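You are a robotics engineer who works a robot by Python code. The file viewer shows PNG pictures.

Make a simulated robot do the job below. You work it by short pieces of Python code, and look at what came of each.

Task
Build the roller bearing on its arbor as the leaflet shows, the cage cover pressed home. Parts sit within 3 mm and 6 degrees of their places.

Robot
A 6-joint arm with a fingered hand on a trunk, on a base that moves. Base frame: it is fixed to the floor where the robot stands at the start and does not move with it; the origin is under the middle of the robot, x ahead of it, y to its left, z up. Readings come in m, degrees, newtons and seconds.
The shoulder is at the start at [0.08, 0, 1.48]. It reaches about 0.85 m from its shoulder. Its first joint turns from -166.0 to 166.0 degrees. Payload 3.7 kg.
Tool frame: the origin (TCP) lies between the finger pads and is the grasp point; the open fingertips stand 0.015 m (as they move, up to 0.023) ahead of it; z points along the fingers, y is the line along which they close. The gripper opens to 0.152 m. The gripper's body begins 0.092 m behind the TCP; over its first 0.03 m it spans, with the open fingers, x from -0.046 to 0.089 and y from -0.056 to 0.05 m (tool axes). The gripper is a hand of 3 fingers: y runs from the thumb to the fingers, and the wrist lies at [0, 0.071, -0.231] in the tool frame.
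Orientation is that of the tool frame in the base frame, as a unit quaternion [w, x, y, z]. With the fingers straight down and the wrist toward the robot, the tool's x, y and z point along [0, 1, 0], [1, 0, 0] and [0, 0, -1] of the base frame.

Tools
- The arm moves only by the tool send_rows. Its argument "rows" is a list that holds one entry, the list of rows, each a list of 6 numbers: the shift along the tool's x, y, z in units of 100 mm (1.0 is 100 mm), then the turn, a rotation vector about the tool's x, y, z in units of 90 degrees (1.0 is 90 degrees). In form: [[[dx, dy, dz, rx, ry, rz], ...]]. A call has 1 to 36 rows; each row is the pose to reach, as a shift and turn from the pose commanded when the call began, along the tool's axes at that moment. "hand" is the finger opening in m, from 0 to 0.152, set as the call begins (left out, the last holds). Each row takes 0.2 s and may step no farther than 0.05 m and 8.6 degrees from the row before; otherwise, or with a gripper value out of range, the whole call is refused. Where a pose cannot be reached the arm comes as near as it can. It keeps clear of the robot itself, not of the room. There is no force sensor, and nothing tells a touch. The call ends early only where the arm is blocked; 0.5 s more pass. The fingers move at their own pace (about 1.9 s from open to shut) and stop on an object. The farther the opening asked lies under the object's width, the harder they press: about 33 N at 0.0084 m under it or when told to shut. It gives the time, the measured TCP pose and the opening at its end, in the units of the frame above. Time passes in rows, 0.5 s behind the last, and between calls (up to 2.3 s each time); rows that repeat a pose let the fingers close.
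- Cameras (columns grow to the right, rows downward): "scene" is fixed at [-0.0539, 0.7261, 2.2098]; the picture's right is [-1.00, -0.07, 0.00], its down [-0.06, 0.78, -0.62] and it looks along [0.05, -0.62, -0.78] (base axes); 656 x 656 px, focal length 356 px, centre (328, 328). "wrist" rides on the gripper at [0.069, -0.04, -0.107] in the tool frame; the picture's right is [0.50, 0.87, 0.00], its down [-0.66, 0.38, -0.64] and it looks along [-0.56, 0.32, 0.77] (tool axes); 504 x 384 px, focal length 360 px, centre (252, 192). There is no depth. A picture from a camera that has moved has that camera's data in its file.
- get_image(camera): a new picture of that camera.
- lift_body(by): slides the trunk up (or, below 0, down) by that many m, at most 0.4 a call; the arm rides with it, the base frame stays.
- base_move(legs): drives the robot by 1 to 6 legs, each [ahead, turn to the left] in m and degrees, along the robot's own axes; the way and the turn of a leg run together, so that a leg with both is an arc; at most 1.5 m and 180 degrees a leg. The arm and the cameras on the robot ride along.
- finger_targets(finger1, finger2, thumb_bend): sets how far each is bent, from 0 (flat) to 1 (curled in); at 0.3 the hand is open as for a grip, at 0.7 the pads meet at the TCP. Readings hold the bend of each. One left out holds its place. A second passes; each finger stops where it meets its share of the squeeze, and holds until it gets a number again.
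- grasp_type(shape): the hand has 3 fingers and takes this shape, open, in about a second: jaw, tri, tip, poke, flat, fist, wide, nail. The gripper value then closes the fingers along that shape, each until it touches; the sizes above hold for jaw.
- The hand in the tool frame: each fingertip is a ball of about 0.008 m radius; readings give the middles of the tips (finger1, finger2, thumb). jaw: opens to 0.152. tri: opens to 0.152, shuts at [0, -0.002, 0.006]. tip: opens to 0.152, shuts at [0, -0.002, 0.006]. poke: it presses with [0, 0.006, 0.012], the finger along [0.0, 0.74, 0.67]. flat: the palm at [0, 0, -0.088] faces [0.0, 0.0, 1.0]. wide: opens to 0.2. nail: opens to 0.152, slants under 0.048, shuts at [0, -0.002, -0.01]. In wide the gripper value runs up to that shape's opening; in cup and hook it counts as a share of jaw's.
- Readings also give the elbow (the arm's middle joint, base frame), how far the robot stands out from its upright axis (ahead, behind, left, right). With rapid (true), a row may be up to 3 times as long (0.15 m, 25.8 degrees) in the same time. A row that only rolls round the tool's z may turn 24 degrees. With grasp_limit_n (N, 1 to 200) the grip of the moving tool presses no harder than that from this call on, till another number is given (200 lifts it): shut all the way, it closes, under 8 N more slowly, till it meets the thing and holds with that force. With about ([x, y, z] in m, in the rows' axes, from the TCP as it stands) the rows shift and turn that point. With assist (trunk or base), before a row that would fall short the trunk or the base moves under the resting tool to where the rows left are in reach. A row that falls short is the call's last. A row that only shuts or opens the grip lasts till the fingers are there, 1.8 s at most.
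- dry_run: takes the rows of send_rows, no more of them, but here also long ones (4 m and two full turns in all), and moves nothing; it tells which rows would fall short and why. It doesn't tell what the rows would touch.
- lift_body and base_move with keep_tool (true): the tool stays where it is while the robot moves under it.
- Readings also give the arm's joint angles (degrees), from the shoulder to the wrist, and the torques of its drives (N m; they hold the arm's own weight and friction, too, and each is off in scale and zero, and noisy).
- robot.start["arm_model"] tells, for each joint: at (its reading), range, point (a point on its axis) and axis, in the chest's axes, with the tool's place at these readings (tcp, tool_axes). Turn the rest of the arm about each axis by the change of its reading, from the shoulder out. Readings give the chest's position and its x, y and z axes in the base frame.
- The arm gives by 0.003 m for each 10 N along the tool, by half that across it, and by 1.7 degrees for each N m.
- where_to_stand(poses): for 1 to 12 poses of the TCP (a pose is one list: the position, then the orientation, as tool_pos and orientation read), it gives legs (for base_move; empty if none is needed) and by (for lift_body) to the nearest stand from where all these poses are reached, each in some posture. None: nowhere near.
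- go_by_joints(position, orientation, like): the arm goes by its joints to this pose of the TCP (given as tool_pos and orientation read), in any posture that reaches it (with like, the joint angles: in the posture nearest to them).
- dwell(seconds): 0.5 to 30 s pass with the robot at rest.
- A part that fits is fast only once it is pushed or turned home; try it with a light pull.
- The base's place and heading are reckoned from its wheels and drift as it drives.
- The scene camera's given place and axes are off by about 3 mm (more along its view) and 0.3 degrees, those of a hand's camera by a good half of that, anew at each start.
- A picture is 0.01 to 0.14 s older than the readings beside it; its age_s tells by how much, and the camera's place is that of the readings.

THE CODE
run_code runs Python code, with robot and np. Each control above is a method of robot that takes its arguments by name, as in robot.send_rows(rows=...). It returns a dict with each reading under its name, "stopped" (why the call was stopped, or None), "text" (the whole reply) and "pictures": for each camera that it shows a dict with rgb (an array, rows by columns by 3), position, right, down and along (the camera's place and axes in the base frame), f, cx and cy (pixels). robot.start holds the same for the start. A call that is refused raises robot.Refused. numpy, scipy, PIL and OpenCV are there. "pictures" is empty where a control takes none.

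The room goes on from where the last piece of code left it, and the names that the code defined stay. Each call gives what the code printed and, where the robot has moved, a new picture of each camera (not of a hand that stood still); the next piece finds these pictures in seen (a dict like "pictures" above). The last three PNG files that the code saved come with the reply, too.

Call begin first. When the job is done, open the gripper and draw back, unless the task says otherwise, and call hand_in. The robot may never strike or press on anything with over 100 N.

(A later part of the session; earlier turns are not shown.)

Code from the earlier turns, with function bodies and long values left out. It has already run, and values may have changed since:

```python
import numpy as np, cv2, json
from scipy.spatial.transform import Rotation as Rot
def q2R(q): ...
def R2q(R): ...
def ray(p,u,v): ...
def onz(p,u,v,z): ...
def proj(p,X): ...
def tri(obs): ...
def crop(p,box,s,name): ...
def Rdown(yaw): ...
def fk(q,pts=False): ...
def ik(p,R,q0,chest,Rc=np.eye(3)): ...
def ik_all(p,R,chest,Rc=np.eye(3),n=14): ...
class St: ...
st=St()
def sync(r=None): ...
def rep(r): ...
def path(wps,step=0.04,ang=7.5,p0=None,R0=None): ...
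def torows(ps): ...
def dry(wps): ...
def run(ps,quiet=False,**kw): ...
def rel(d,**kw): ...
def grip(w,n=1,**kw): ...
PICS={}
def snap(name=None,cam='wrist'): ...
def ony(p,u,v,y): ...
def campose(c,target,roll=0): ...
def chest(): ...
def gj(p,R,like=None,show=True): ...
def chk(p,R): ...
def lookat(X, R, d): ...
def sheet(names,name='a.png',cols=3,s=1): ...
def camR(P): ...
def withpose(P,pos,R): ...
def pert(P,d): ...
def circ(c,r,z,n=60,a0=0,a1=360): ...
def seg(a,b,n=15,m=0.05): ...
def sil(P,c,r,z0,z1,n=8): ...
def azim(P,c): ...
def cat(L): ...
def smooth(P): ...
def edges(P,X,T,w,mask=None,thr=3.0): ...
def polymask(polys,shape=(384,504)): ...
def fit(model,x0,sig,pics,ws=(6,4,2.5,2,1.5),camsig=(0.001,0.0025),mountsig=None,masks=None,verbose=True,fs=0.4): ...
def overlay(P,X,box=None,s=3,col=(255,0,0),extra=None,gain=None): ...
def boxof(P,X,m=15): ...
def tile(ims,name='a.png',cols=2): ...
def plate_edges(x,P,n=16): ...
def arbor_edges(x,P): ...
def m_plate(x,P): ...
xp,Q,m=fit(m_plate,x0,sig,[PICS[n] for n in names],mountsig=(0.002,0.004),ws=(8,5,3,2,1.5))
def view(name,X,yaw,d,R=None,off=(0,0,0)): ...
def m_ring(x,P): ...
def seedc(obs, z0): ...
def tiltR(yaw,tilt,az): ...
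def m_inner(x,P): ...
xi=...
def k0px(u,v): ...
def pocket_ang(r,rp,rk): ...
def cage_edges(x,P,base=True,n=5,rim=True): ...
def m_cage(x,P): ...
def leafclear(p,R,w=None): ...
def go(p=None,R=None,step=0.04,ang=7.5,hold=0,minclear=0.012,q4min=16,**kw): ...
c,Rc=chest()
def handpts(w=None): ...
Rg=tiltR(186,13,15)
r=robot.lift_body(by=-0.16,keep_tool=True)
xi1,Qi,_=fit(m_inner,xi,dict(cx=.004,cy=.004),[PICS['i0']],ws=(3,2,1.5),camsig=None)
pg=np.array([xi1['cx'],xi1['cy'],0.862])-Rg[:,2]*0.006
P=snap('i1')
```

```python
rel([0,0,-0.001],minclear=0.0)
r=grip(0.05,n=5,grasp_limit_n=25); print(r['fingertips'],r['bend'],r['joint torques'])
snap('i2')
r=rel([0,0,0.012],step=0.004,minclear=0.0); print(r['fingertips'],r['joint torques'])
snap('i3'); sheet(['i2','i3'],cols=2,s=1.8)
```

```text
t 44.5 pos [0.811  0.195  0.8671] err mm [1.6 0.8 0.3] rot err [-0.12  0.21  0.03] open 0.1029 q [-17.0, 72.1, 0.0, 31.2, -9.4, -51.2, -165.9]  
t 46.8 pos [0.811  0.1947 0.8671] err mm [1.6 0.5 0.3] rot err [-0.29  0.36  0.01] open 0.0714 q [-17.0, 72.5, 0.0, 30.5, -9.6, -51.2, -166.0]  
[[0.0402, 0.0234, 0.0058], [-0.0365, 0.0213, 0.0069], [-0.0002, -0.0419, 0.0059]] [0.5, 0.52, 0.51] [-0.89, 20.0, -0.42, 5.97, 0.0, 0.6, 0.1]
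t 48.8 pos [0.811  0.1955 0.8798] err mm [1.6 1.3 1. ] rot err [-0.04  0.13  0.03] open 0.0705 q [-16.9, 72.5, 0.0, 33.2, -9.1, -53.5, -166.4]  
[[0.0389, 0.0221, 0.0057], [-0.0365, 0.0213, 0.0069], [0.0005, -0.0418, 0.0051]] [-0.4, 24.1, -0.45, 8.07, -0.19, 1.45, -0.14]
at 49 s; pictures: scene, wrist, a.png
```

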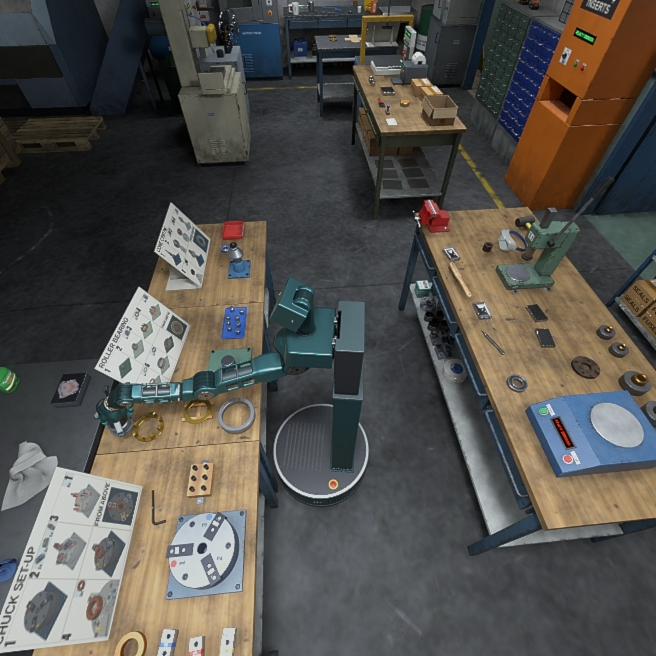

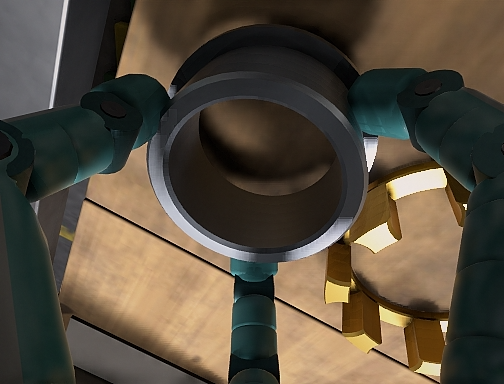

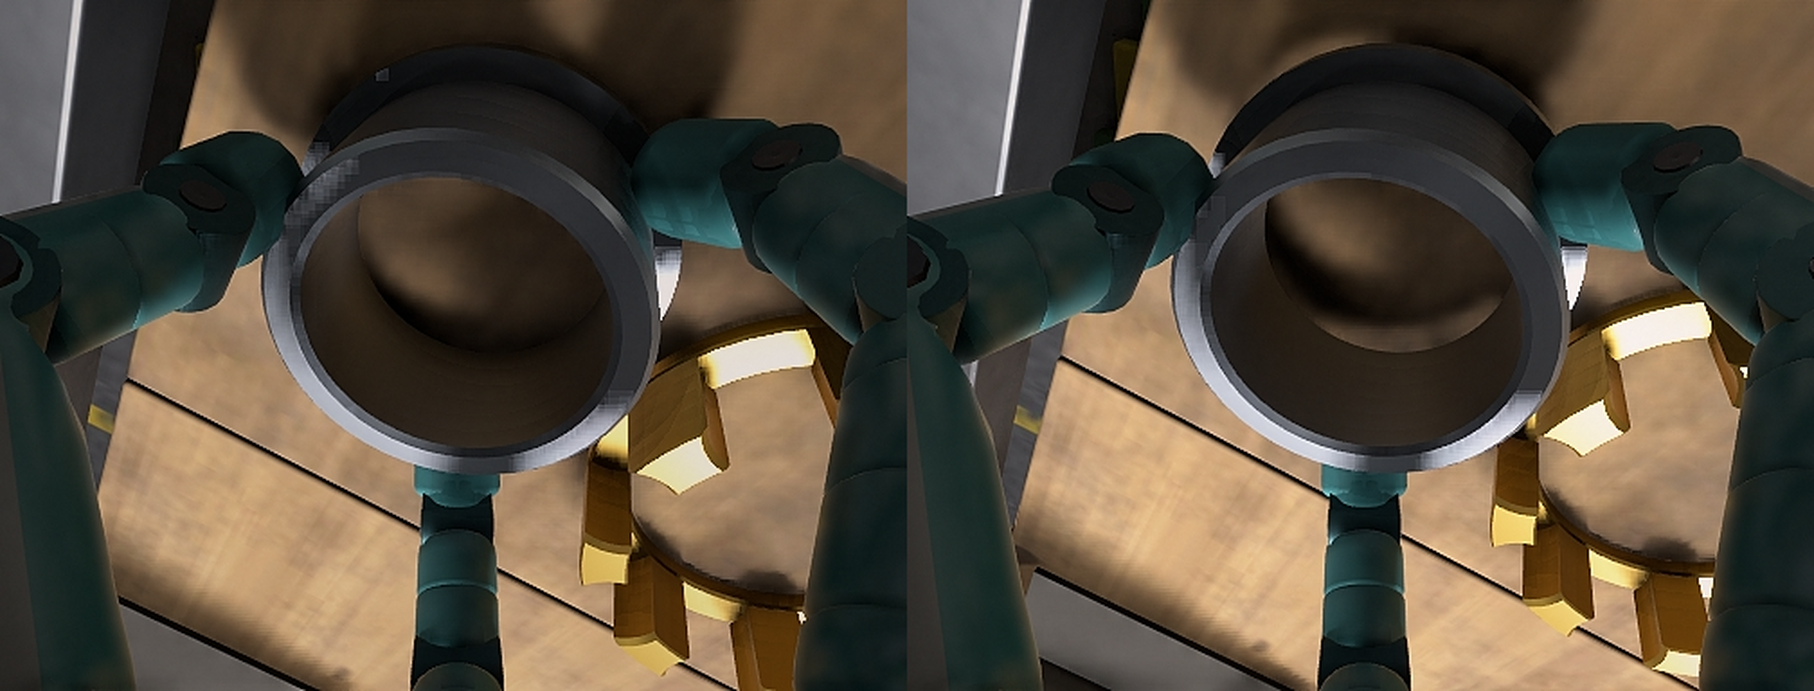

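```python
go(st.p+[-0.003,0.008,0.055],step=0.012,minclear=0.0)
go([0.76,0.21,0.94],step=0.02,minclear=0.0)
r=robot.lift_body(by=0.10,keep_tool=True); rep(r); print(r['chest position'],r['elbow'])
go([0.66,0.20,0.95],tiltR(175,13,4),step=0.02,ang=3)
r=robot.lift_body(by=0.16,keep_tool=True); rep(r); print(r['chest position'],r['elbow'],r['fingertips'])
snap('i4');
```

```text
t 50.3 pos [0.806  0.2044 0.9338] err mm [-0.4  2.2 -0. ] rot err [-0.04  0.13  0.03] open 0.0705 q [-17.9, 76.8, 0.0, 35.2, -9.3, -60.0, -166.6]  
t 51.4 pos [0.7603 0.2121 0.9404] err mm [0.3 2.1 0.4] rot err [0.04 0.05 0.13] open 0.0704 q [-20.3, 66.3, 0.0, 61.6, -10.3, -75.9, -167.3]  
t 53.6 pos [0.7605 0.2127 0.9393] err mm [ 0.5  2.7 -0.7] rot err [-0.04  0.13  0.03] open 0.0704 q [-20.2, 57.0, 0.0, 59.3, -11.0, -64.6, -165.1]  
[0.0408, -0.0001, 1.2217] [0.4048, 0.1033, 1.0642]
t 55.4 pos [0.6629 0.2024 0.9499] err mm [ 2.9  2.4 -0.1] rot err [ 0.19 -0.17  0.29] open 0.0705 q [-25.9, 43.2, 0.0, 92.5, -22.7, -86.6, -157.6]  
t 58.5 pos [0.6613 0.2022 0.9496] err mm [ 1.3  2.2 -0.4] rot err [0.12 0.08 0.28] open 0.0705 q [-25.8, 31.4, 0.0, 77.3, -25.8, -62.1, -146.3]  
[0.0409, 0.0002, 1.3815] [0.3085, 0.0887, 1.1102] [[0.0389, 0.0221, 0.0057], [-0.0365, 0.0213, 0.0069], [0.0005, -0.0418, 0.0051]]
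at 59 s; pictures: scene, wrist
```

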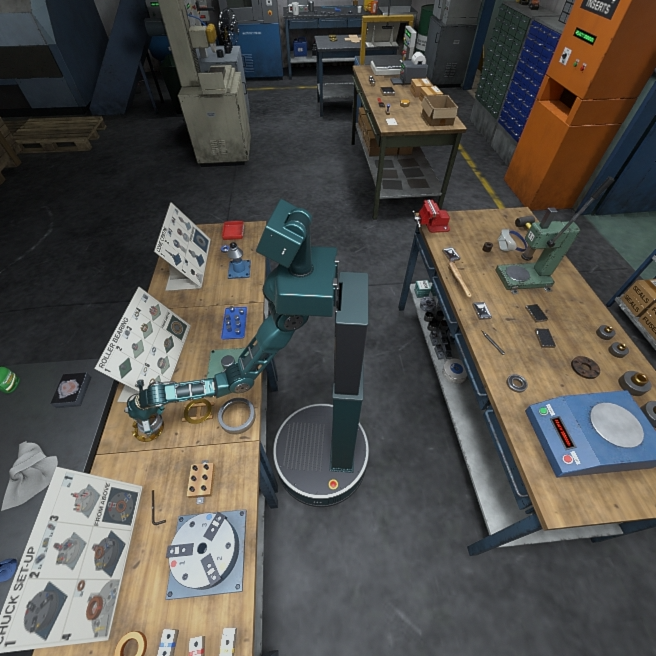

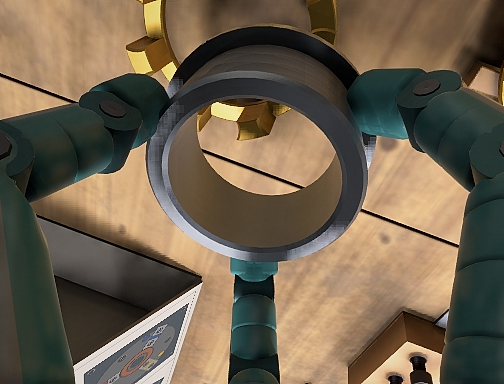

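```python
def Rz(a): return Rot.from_euler('z',a,degrees=True).as_matrix()
go([0.56,0.12,0.955],Rz(-10)@st.R,step=0.025)
go([0.44,-0.15,0.965],Rz(-34)@st.R,step=0.025,hold=2); snap('i5')
go([0.448,-0.112,0.945],step=0.02,hold=2); snap('i6')
def tealmask(P,grow=4):
    r,g,b=[P['rgb'][...,i].astype(float) for i in range(3)]
    m=((g>r*1.15+1)&(b>r*1.05)&(g>b*0.9)).astype(np.uint8)
    m=cv2.morphologyEx(m,cv2.MORPH_OPEN,np.ones((3,3),np.uint8)); m=cv2.morphologyEx(m,cv2.MORPH_CLOSE,np.ones((21,21),np.uint8))
    return cv2.dilate(m,np.ones((2*grow+1,2*grow+1),np.uint8)).astype(bool)
FM=tealmask(PICS['i4'])
im=PICS['i6']['rgb'].copy(); im[FM]=im[FM]//2+np.array([100,0,0],np.uint8)
tile([overlay(PICS['i5'],m_plate(xp,PICS['i5'])[0],s=1.8),overlay(dict(PICS['i6'],rgb=im),m_plate(xp,PICS['i6'])[0],s=1.8)])
```

```text
t 60.4 pos [0.561  0.1241 0.957 ] err mm [1.  4.1 2. ] rot err [ 0.14 -0.02  0.05] open 0.0706 q [-24.4, 13.2, 0.0, 108.7, -30.0, -77.3, -145.3]  
t 63.8 pos [ 0.4433 -0.149   0.9658] err mm [3.3 1.  0.8] rot err [0.15 0.06 0.36] open 0.0705 q [15.0, -2.6, 0.0, 131.6, -25.1, -81.7, -153.0]  
t 65.3 pos [ 0.4508 -0.1122  0.9465] err mm [ 2.8 -0.2  1.5] rot err [-0.    0.13  0.35] open 0.0708 q [6.2, -4.1, 0.0, 128.3, -31.7, -80.9, -144.4]
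at 65 s; pictures: scene, wrist, a.png
```

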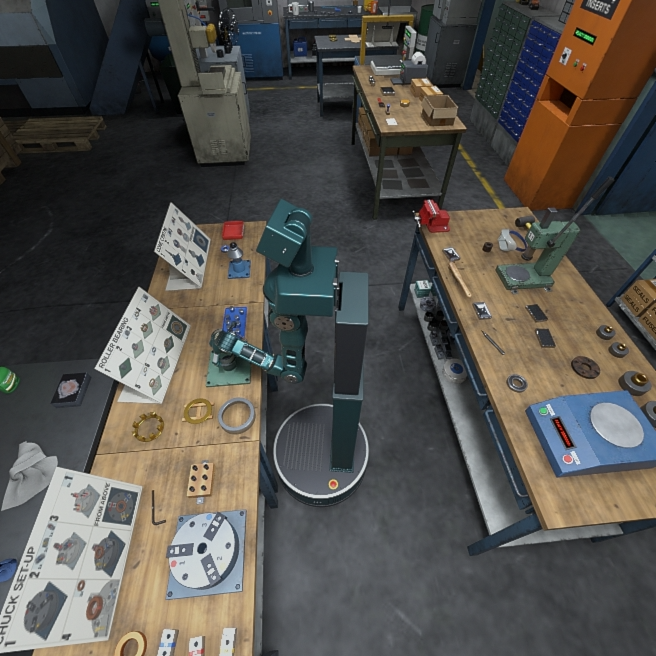

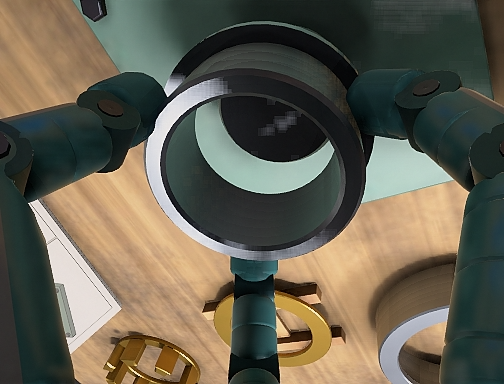

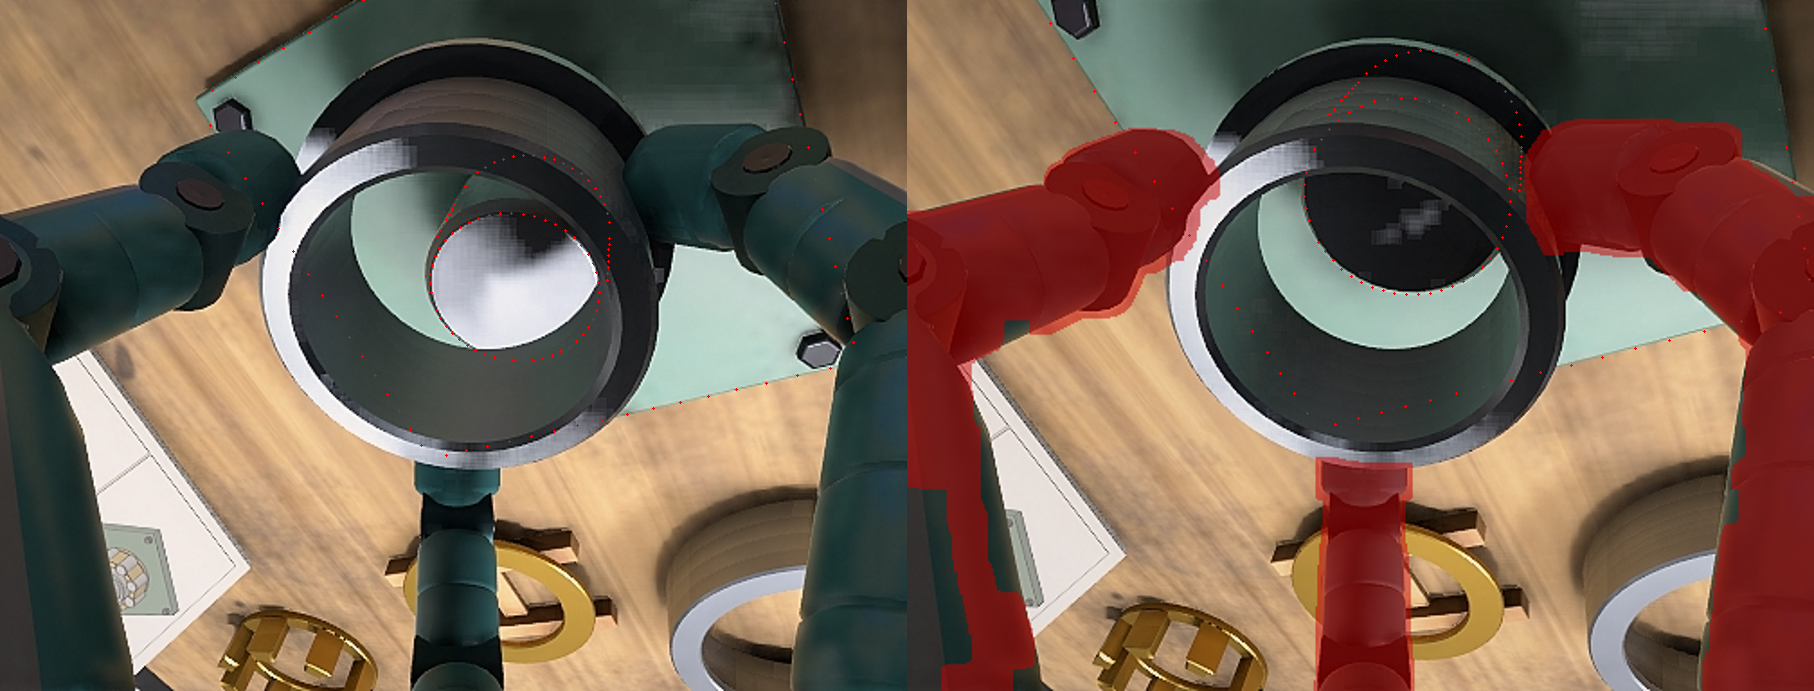

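```python
def body(fn):
    def m(x,P):
        Rb=Rot.from_rotvec([np.radians(x['tx']),np.radians(x['ty']),0]).as_matrix(); t=np.array([x['bx'],x['by'],x['bz']])
        Pb={'position':Rb.T@(np.array(P['position'])-t)}
        X,T=fn(x,Pb); return X@Rb.T+t,T@Rb.T
    return m
def inner_b(x,P):   # origin at ring bottom centre
    c=np.zeros(2); az=azim(P,c); H=x['H']
    return cat([circ(c,x['rw'],H-x['ch'],24,az+70,az+290),circ(c,x['ri'],H,16,az-60,az+60),circ(c,x['rb'],H-0.001,20,az+90,az+270),circ(c,x['rb'],x['cb'],20,az+115,az+245),circ(c,x['rf'],x['cf'],16,az-50,az+50),circ(c,x['rw'],x['hf'],16,az-45,az+45)])
m_innerb=body(inner_b)
sh_i=dict(H=0.038,ch=0.0015,rw=0.038,ri=0.0311,rb=0.030,cb=0.001,rf=0.0445,cf=0.0005,hf=0.0055)
def seed_held(P,rel):
    t=P['tool_pos']+P['tool_R']@rel; return dict(bx=t[0],by=t[1],bz=t[2],tx=0,ty=0)
rel_i=PICS['i2']['tool_R'].T@(np.array([xi1['cx'],xi1['cy'],0.840])-PICS['i2']['tool_pos'])
NOM=np.zeros((384,504),bool)
sb=dict(bx=.003,by=.003,bz=.003,tx=3,ty=3)
ims=[]
for n in ('i2','i4','i5','i6'):
    P=PICS[n]; x,Q,_=fit(m_innerb,{**seed_held(P,rel_i),**sh_i},sb,[P],ws=(6,4,2.5,2),camsig=None,masks=[NOM])
    ims.append(overlay(P,m_innerb(x,P)[0],(135,10,385,275),s=3.2,gain=0.6))
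tile(ims)
```

```text
{'bx': (0.80865, 0.00011), 'by': (0.19257, 0.00012), 'bz': (0.8407, 0.00016), 'tx': (-0.02181, 0.17226), 'ty': (1.07623, 0.21522)}
med res [(0.48, 106)]
{'bx': (0.66046, 0.0001), 'by': (0.20236, 0.00013), 'bz': (0.92118, 0.00016), 'tx': (1.70394, 0.15928), 'ty': (-2.04502, 0.23028)}
med res [(0.46, 102)]
{'bx': (0.44286, 0.00012), 'by': (-0.14916, 0.0001), 'bz': (0.93851, 0.00017), 'tx': (-0.28405, 0.17116), 'ty': (-2.92811, 0.21608)}
med res [(0.47, 103)]
{'bx': (0.45081, 0.0001), 'by': (-0.11302, 0.00011), 'bz': (0.9197, 0.00015), 'tx': (-0.97124, 0.15952), 'ty': (-2.82974, 0.23549)}
med res [(0.39, 109)]
at 65 s; pictures: a.png
```

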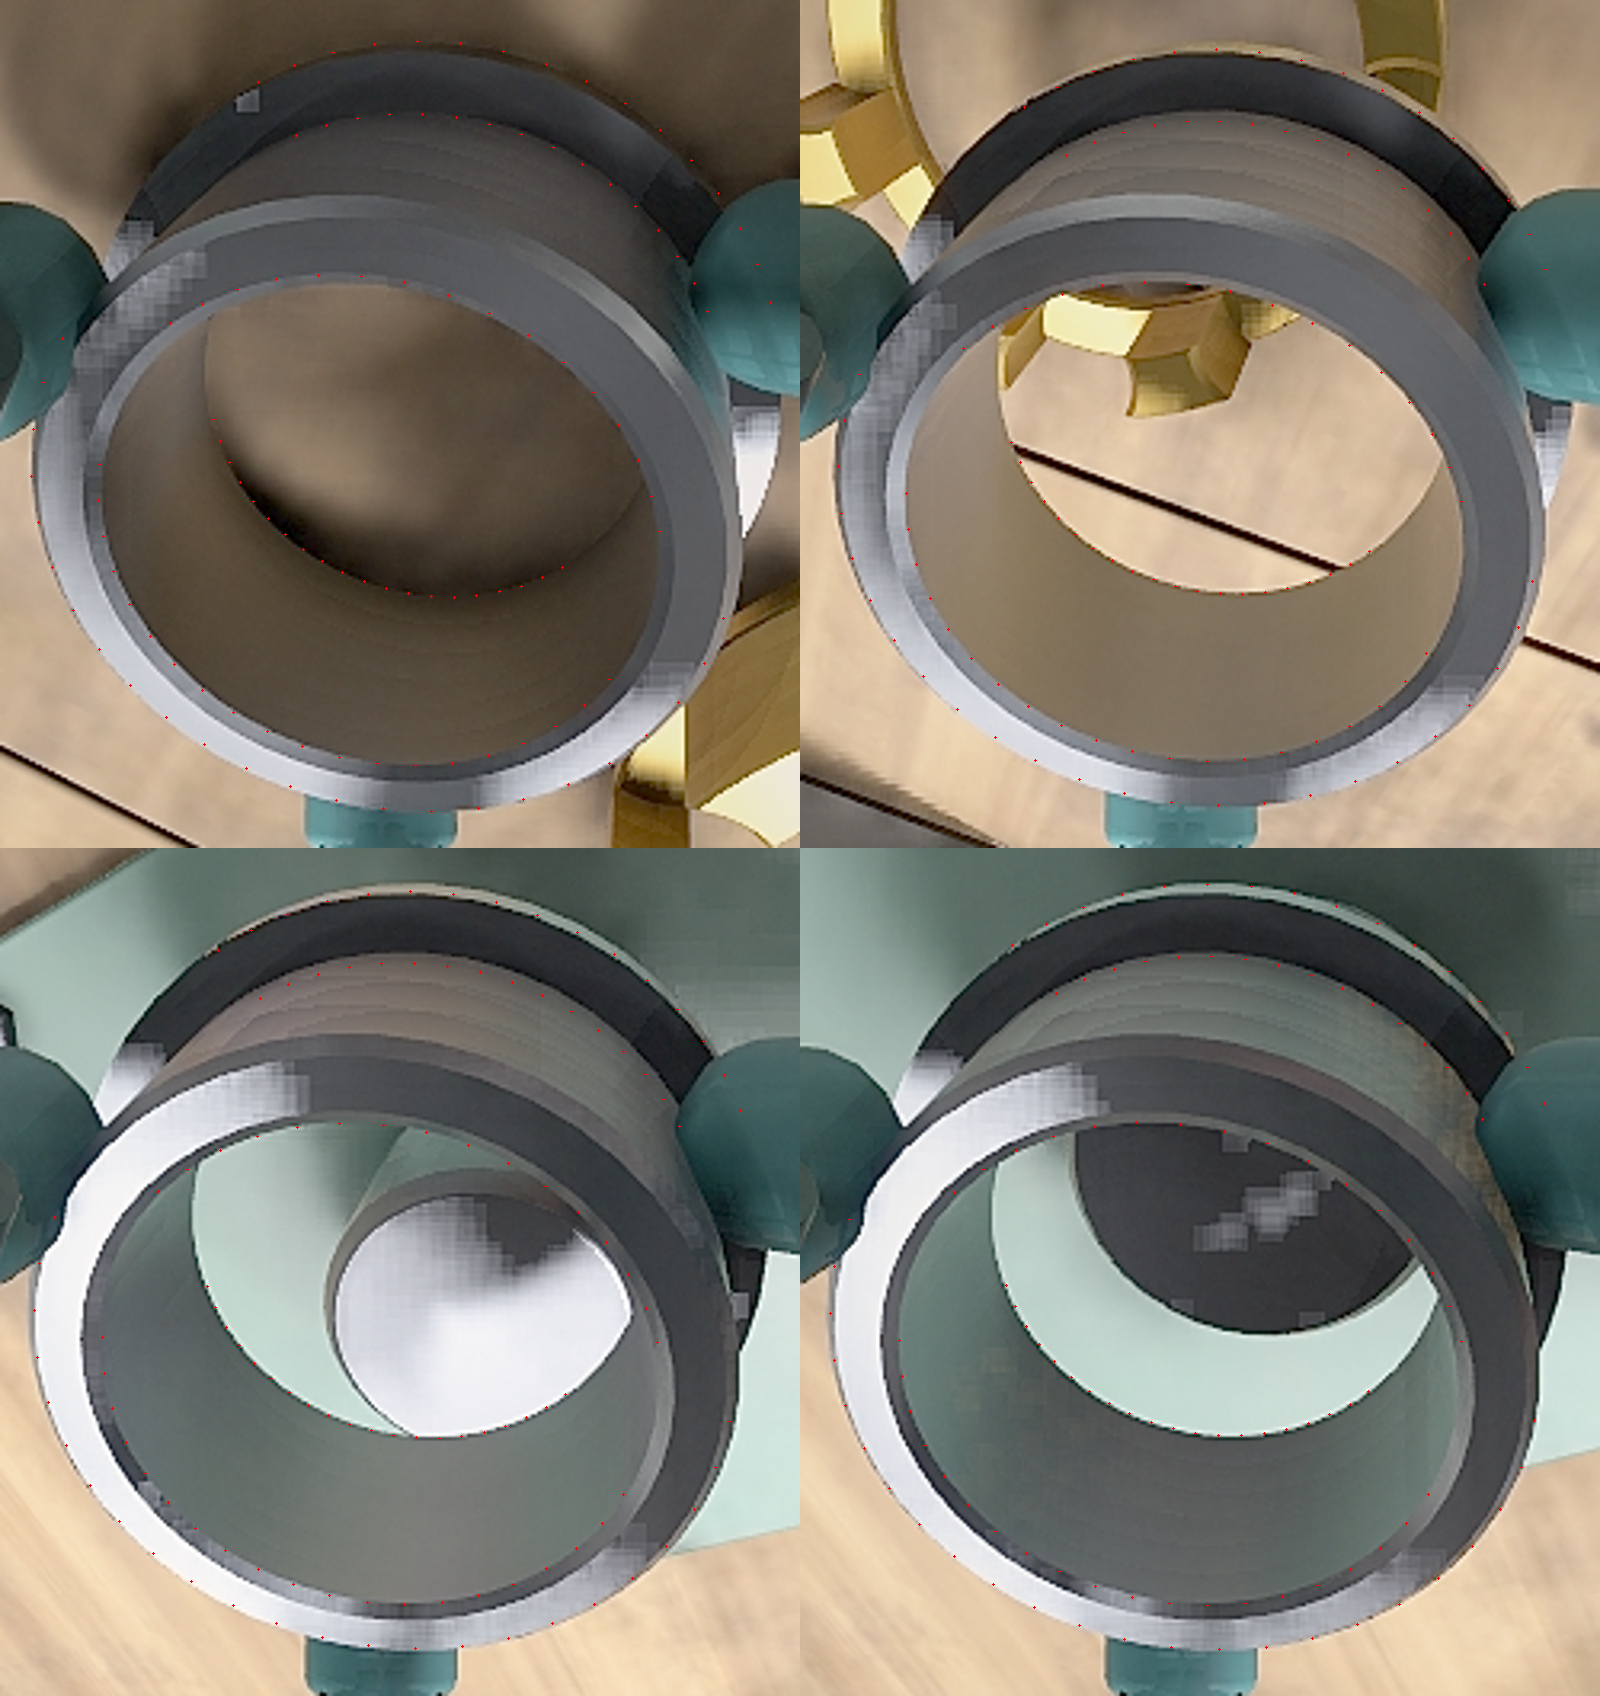

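```python
def inner_b(x,P):   # origin at ring bottom centre
    c=np.zeros(2); az=azim(P,c); H=x['H']
    return cat([circ(c,x['rw'],H-x['ch'],12,az-60,az+60),circ(c,x['rw'],H-x['ch'],6,az+75,az+115),circ(c,x['rw'],H-x['ch'],6,az-115,az-75),circ(c,x['rt'],H,12,az-55,az+55),circ(c,x['rt'],H,8,az+155,az+205),
      circ(c,x['ri'],H,20,az+60,az+300),circ(c,x['rb'],H-x['ci'],32),circ(c,x['rb'],x['cb'],20,az+115,az+245),circ(c,x['rf'],x['hf'],16,az-45,az+45),circ(c,x['rw'],x['hf'],16,az-40,az+40)])
m_innerb=body(inner_b)
def multi(m):
    def mm(x,P):
        y=dict(x); y.update({k:x[k+'_'+P['id']] for k in('bx','by','bz','tx','ty')}); return m(y,P)
    return mm
sh_i=dict(H=0.038,ch=0.0015,rt=0.0365,rw=0.038,ri=0.0315,rb=0.030,ci=0.0015,cb=0.001,rf=0.0443,hf=0.0055)
x0=dict(sh_i); sg={k:0.001 for k in sh_i}; sg['rw']=1e-5
init={'i1':(0.8110,0.1950,0.840,0,0),'i4':(0.66046,0.20236,0.9212,1.7,-2),'i5':(0.44286,-0.14916,0.9385,-.3,-2.9),'i6':(0.45081,-0.11302,0.9197,-1,-2.8)}
for n,v in init.items():
    PICS[n]['id']=n
    for k,vv,s in zip(('bx','by','bz','tx','ty'),v,(.003,.003,.003,3,3) if n!='i1' else (.003,.003,.003,.15,.15)): x0[k+'_'+n]=vv; sg[k+'_'+n]=s
mm=multi(m_innerb)
xs,Q,_=fit(mm,x0,sg,[PICS[n] for n in init],ws=(3,2.5,2,1.5,1.5),camsig=None,masks=[NOM]*4)
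tile([overlay(P,mm(xs,P)[0],(135,10,385,275),s=3.2,gain=0.6) for P in Q])
```

```text
{'H': (0.03817, 0.00055), 'ch': (0.00157, 0.00013), 'rt': (0.03652, 5e-05), 'rw': (0.038, 1e-05), 'ri': (0.03147, 6e-05), 'rb': (0.03, 4e-05), 'ci': (0.00152, 9e-05), 'cb': (0.00127, 0.00055), 'rf': (0.04398, 5e-05), 'hf': (0.00561, 0.00058), 'bx_i1': (0.81073, 7e-05), 'by_i1': (0.19318, 0.00011), 'bz_i1': (0.84129, 0.00058), 'tx_i1': (-0.05139, 0.11225), 'ty_i1': (0.06222, 0.11328), 'bx_i4': (0.66071, 9e-05), 'by_i4': (0.2007, 0.00013), 'bz_i4': (0.92284, 0.00058), 'tx_i4': (1.44237, 0.15217), 'ty_i4': (-2.25117, 0.15827), 'bx_i5': (0.44196, 0.0001), 'by_i5': (-0.15051, 0.00011), 'bz_i5': (0.9401, 0.00058), 'tx_i5': (-0.42768, 0.14901), 'ty_i5': (-2.72146, 0.15902), 'bx_i6': (0.4506, 0.0001), 'by_i6': (-0.11345, 0.00011), 'bz_i6': (0.92008, 0.00058), 'tx_i6': (-0.64804, 0.14792), 'ty_i6': (-2.84179, 0.1561)}
med res [(0.11, 142), (0.11, 143), (0.07, 141), (0.09, 145)]
at 65 s; pictures: a.png
```

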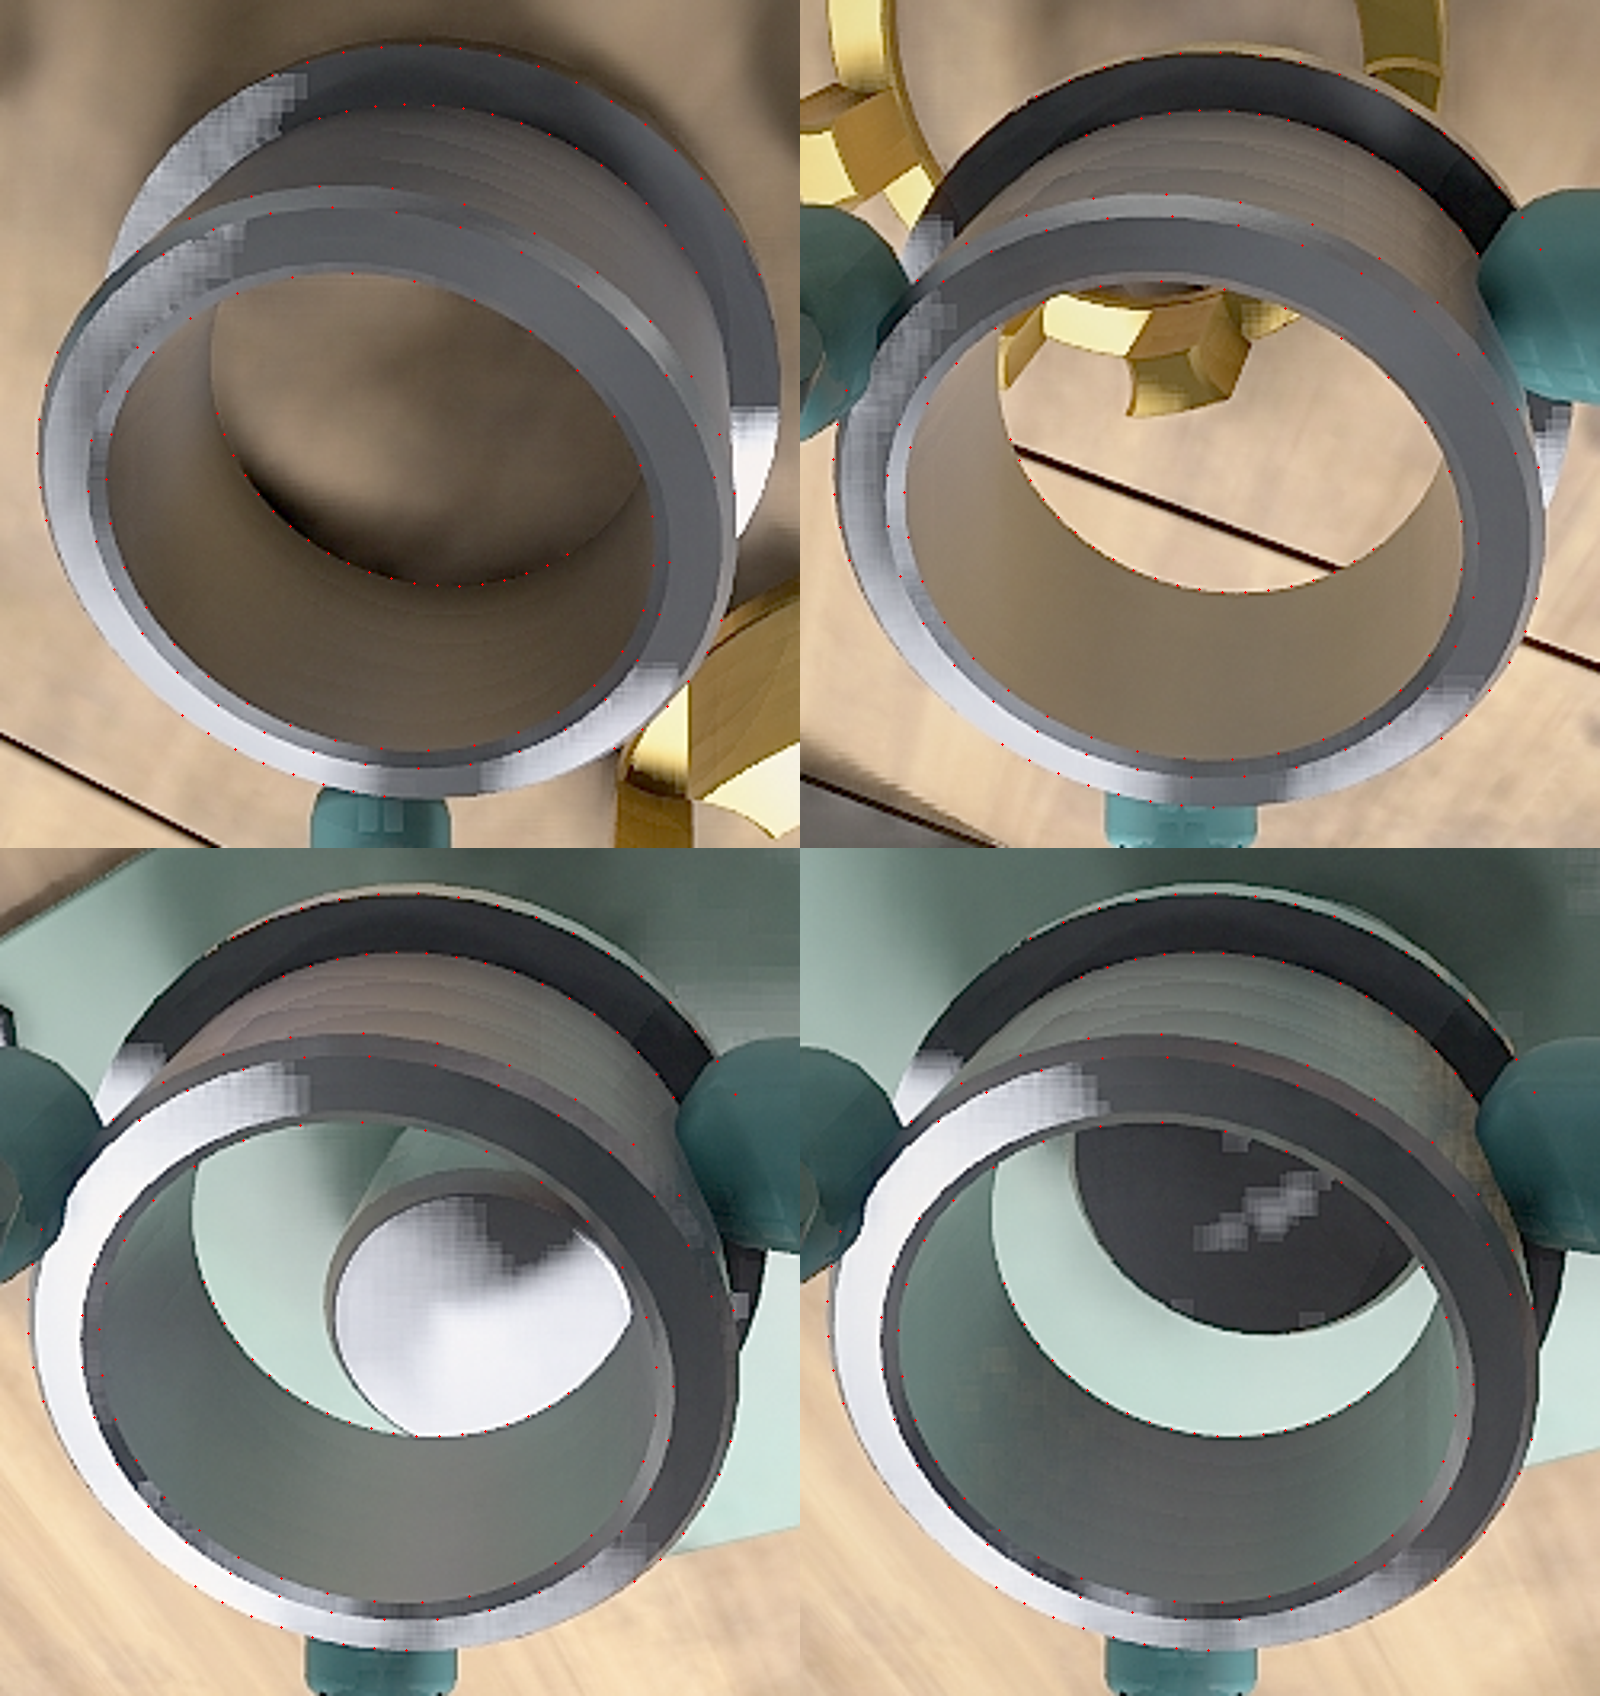

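```python
sh_i={k:xs[k] for k in sh_i}
def bodyT(x): return Rot.from_rotvec([np.radians(x['tx']),np.radians(x['ty']),0]).as_matrix(),np.array([x['bx'],x['by'],x['bz']])
def hullmask(P,X,grow=0):
    m=np.zeros((384,504),np.uint8); cv2.fillConvexPoly(m,cv2.convexHull(np.clip(proj(P,X),-3000,3000).astype(np.int32)),1)
    if grow>0: m=cv2.dilate(m,np.ones((2*grow+1,)*2,np.uint8))
    if grow<0: m=cv2.erode(m,np.ones((-2*grow+1,)*2,np.uint8))
    return m.astype(bool)
def ringmask(P,x,ro,ri,z0,z1,g=3):
    Rb,t=bodyT(x); C=lambda r,z: circ((0,0),r,z,48)[0]@Rb.T+t
    return hullmask(P,np.vstack([C(ro[0],z0),C(ro[1],z1)]),g)&~(hullmask(P,C(ri,z0),-g)&hullmask(P,C(ri,z1),-g))
def plate_full(x,P): return cat(plate_edges(x,P,40)+arbor_edges(x,P))
def locate(P,mask,model=None,ws=(4,2.5,1.5),x=None,verbose=True):
    x,Q,_=fit(model or plate_full,x or xp,{},[P],ws=ws,masks=[mask],camsig=(0.0015,0.0025),verbose=False)
    if verbose: print('cam shift mm',(Q[0]['position']-P['position'])*1e3,'rot',np.degrees(Rot.from_matrix(camR(Q[0])@camR(P).T).as_rotvec()))
    return Q[0]
def carry(x,P0,P1):
    # pose of a held body, moved from camera P0 to camera P1
    Rb,t=bodyT(x); M=camR(P1)@camR(P0).T; t1=np.array(P1['position'])+M@(t-np.array(P0['position'])); z=M@Rb[:,2]
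    ax=np.cross([0,0,1],z); rv=np.degrees(ax/max(np.linalg.norm(ax),1e-9)*np.arccos(min(1,z[2])))
    y=dict(x); y.update(bx=t1[0],by=t1[1],bz=t1[2],tx=rv[0],ty=rv[1])
    if 'ph' in x:
        e=Rot.from_rotvec(np.radians([rv[0],rv[1],0])).as_matrix().T@M@Rb@np.array([np.cos(np.radians(x['ph'])),np.sin(np.radians(x['ph'])),0]); y['ph']=np.degrees(np.arctan2(e[1],e[0]))
    return y
held={'x':{**sh_i,**{k:xs[k+'_i6'] for k in sb}},'P':PICS['i6']}
AX=np.array([xp['cx'],xp['cy']])
def meas_inner(name,show=True):
    P=snap(name); x=carry(held['x'],held['P'],P)
    x,_,_=fit(m_innerb,x,sb,[P],ws=(3,2,1.5),camsig=None,masks=[NOM],verbose=False); held.update(x=x,P=P)
    Q=locate(P,FM|ringmask(P,x,(0.0445,0.0385),0.030,0.003,0.037)); y=carry(x,P,Q)
    print('ring off mm',(np.array([y['bx'],y['by']])-AX)*1e3,'z',round(y['bz'],4),'tilt',round(y['tx'],2),round(y['ty'],2))
    if show: tile([overlay(Q,plate_full(xp,Q)[0],s=2.5,gain=0.6,extra=[(m_innerb(y,Q)[0],(0,255,0))])])
    return y
def correct(y,z,target=None,level=True,**kw):
    Rb,t=bodyT(y); M=Rb.T if level else np.eye(3); tg=np.r_[AX if target is None else target,z]
    return go(tg+M@(st.p-t),M@st.R,**kw)
y=meas_inner('i7',False)
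correct(y,0.905,step=0.006,hold=1); y=meas_inner('i8')
```

```text
cam shift mm [-0.0869  0.5077  0.392 ] rot [ 0.0808 -0.1124  0.0102]
ring off mm [1.5239 0.009 ] z 0.9206 tilt -0.57 -2.97
t 66.6 pos [ 0.4497 -0.1117  0.9312] err mm [2.  0.6 1.7] rot err [ 0.24 -0.08  0.38] open 0.0708 q [6.4, -3.4, 0.0, 124.9, -31.4, -81.0, -144.4]  
cam shift mm [ 0.4258  0.5946 -1.4753] rot [ 0.0009 -0.1719  0.0322]
ring off mm [-0.7488  0.2633] z 0.9049 tilt 0.24 -0.76
at 67 s; pictures: scene, wrist, a.png
```

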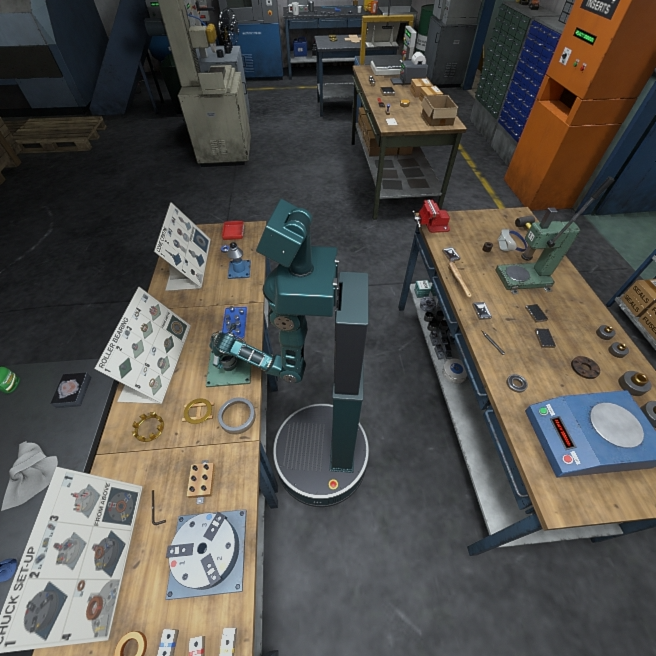

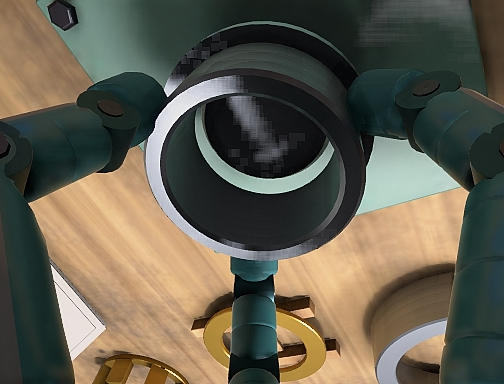

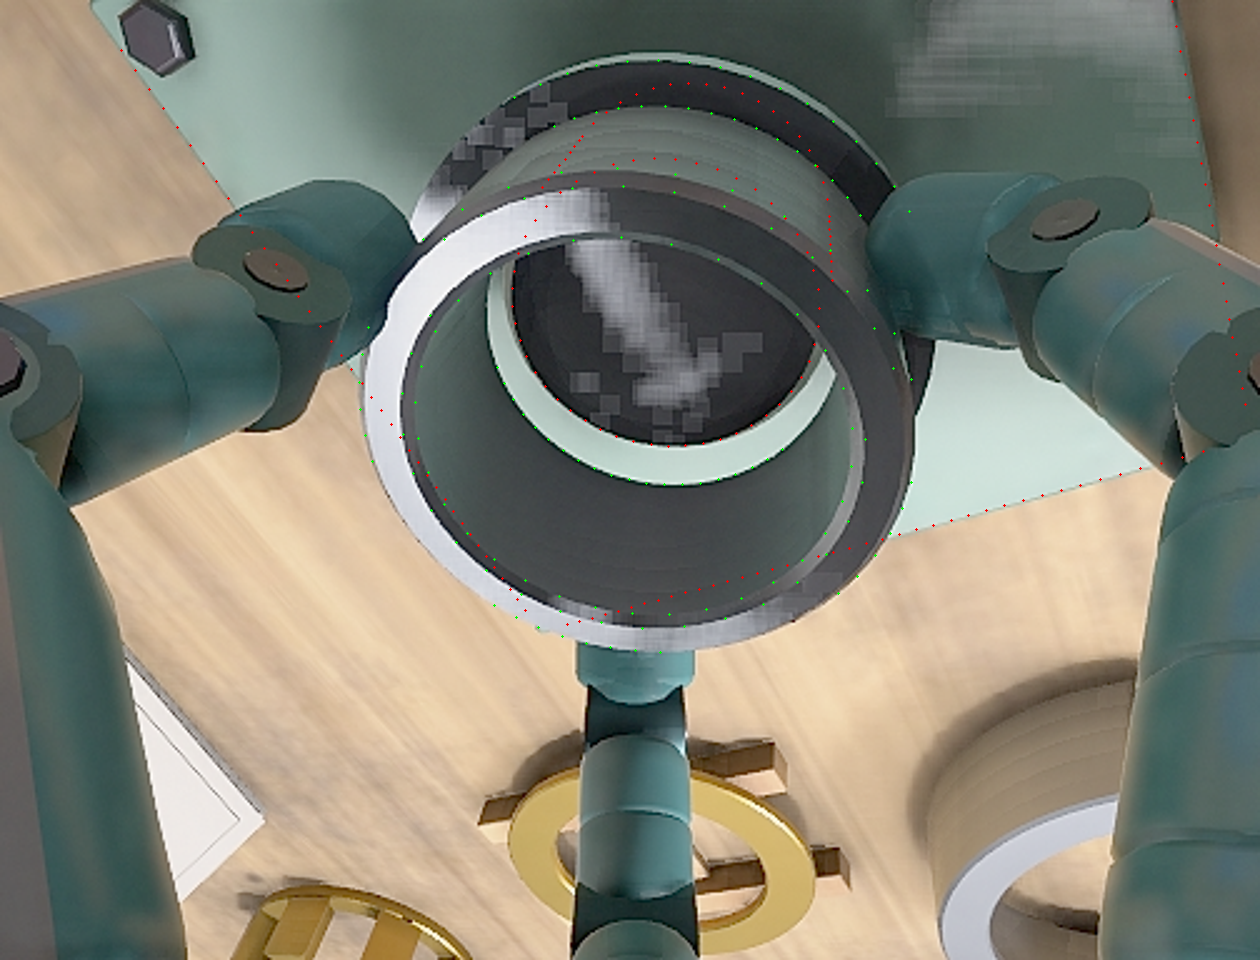

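```python
for i,z in enumerate((0.898,0.890,0.878)):
    r=correct(y,z,step=0.003,hold=1); print(r['joint torques']); y=meas_inner(f'i9{i}')
    if abs(y['bz']-z)>0.002: break
```

```text
t 67.9 pos [ 0.4504 -0.1132  0.9247] err mm [ 1.6 -0.8  2.1] rot err [ 0.14 -0.23  0.32] open 0.0712 q [6.2, -3.3, 0.0, 123.3, -31.9, -80.3, -143.8]  
[-0.41, 7.38, -0.11, 7.5, -0.83, 1.07, -0.13]
cam shift mm [ 1.0283 -0.8607  2.1227] rot [-0.0773 -0.0978  0.0614]
ring off mm [-0.8671 -1.0216] z 0.8991 tilt -0.0 0.0
t 69.4 pos [ 0.4506 -0.1119  0.9146] err mm [ 0.9 -0.5  1.2] rot err [-0.04 -0.07  0.15] open 0.0712 q [5.9, -3.7, 0.0, 121.5, -32.5, -78.6, -142.5]  
[-1.16, 8.1, -0.24, 7.74, -0.3, 1.25, 0.15]
cam shift mm [ 0.8779 -1.0077  1.0868] rot [-0.0113 -0.0124 -0.0227]
ring off mm [-0.7557 -1.5049] z 0.8892 tilt -0.77 0.66
t 70.9 pos [ 0.4505 -0.1105  0.9043] err mm [ 0.3 -0.3  2. ] rot err [-0.14  0.1   0.11] open 0.0708 q [6.2, -4.6, 0.0, 120.0, -32.1, -76.3, -140.9]  
[-2.49, 7.48, -0.58, 7.22, 0.44, 1.34, 0.47]
cam shift mm [0.6817 0.0196 0.3719] rot [-0.0309 -0.0031  0.0046]
ring off mm [-0.0195 -0.6458] z 0.8775 tilt -0.62 0.33
at 71 s; pictures: scene, wrist, a.png
```

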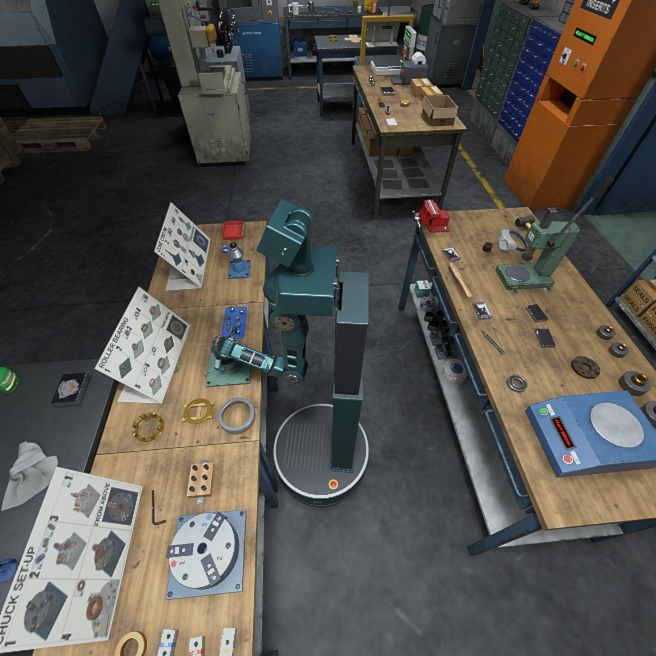

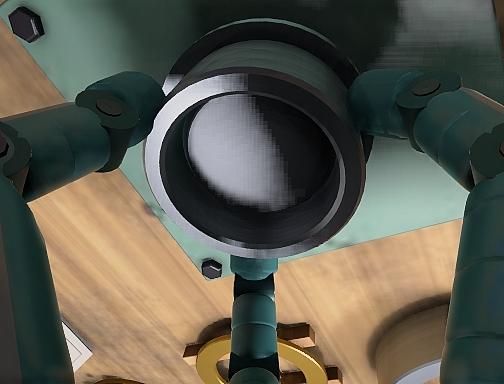

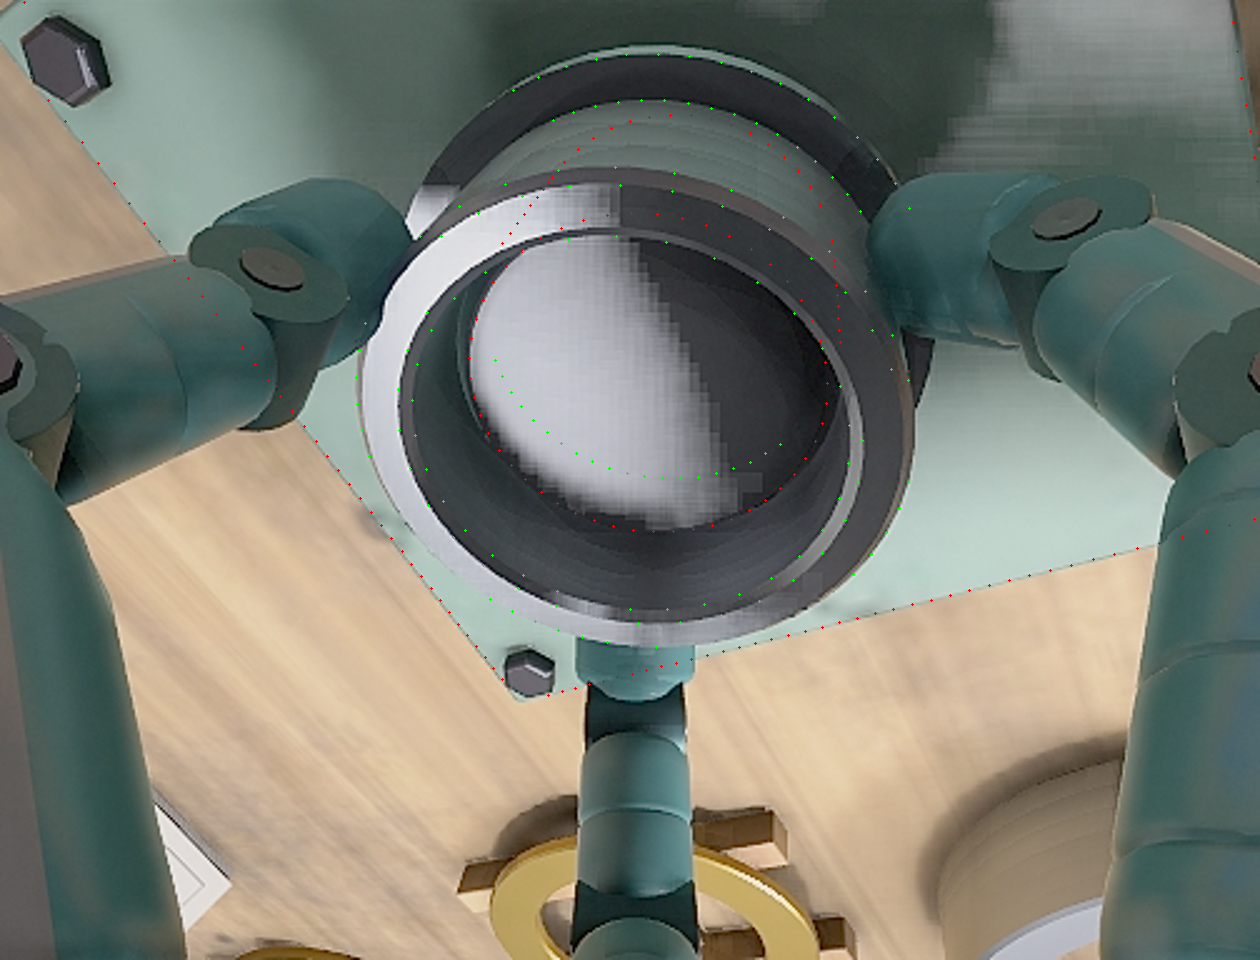

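```python
r=rel([0,-0.0008,-0.018],step=0.003); print(r['joint torques'])
y=meas_inner('i93',False)
r=rel([0,0,0.8532-y['bz']],step=0.002,hold=1); print(r['joint torques'])
y=meas_inner('i94',False)
r=rel([0,0,-0.0015],step=0.002,hold=1); print(r['joint torques'])
y=meas_inner('i95')
```

```text
t 72.8 pos [ 0.4502 -0.1109  0.8864] err mm [0.  0.1 2.1] rot err [-0.14  0.1   0.11] open 0.0708 q [6.3, -5.4, 0.0, 116.9, -32.6, -72.9, -138.8]  
[-2.22, 7.26, -0.51, 7.69, 0.36, 1.51, 0.42]
cam shift mm [1.0144 0.3739 0.0516] rot [-0.0765 -0.0029  0.1437]
ring off mm [-0.1607 -0.8799] z 0.8597 tilt -0.37 0.19
t 74.3 pos [ 0.451  -0.1116  0.8812] err mm [ 0.8 -0.6  3.4] rot err [-0.02  0.14 -0.03] open 0.0708 q [6.5, -5.4, 0.0, 115.8, -32.6, -72.1, -138.2]  
[-2.02, 8.07, -0.38, 6.17, 0.27, 1.56, 0.41]
cam shift mm [0.4332 0.8205 0.2367] rot [-0.1143 -0.0703  0.1185]
ring off mm [ 0.0225 -0.947 ] z 0.855 tilt 0.32 0.6
t 75.2 pos [ 0.451  -0.1116  0.8811] err mm [ 0.8 -0.6  4.8] rot err [ 0.02  0.03 -0.02] open 0.0708 q [6.5, -5.5, 0.0, 115.8, -32.6, -71.9, -138.2]  
[-1.56, 6.63, -0.15, 5.1, 0.45, 1.26, 0.32]
cam shift mm [0.5084 0.8038 0.3024] rot [-0.1174 -0.0699  0.096 ]
ring off mm [ 0.0702 -0.9411] z 0.855 tilt 0.0 0.0
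at 75 s; pictures: scene, wrist, a.png
```

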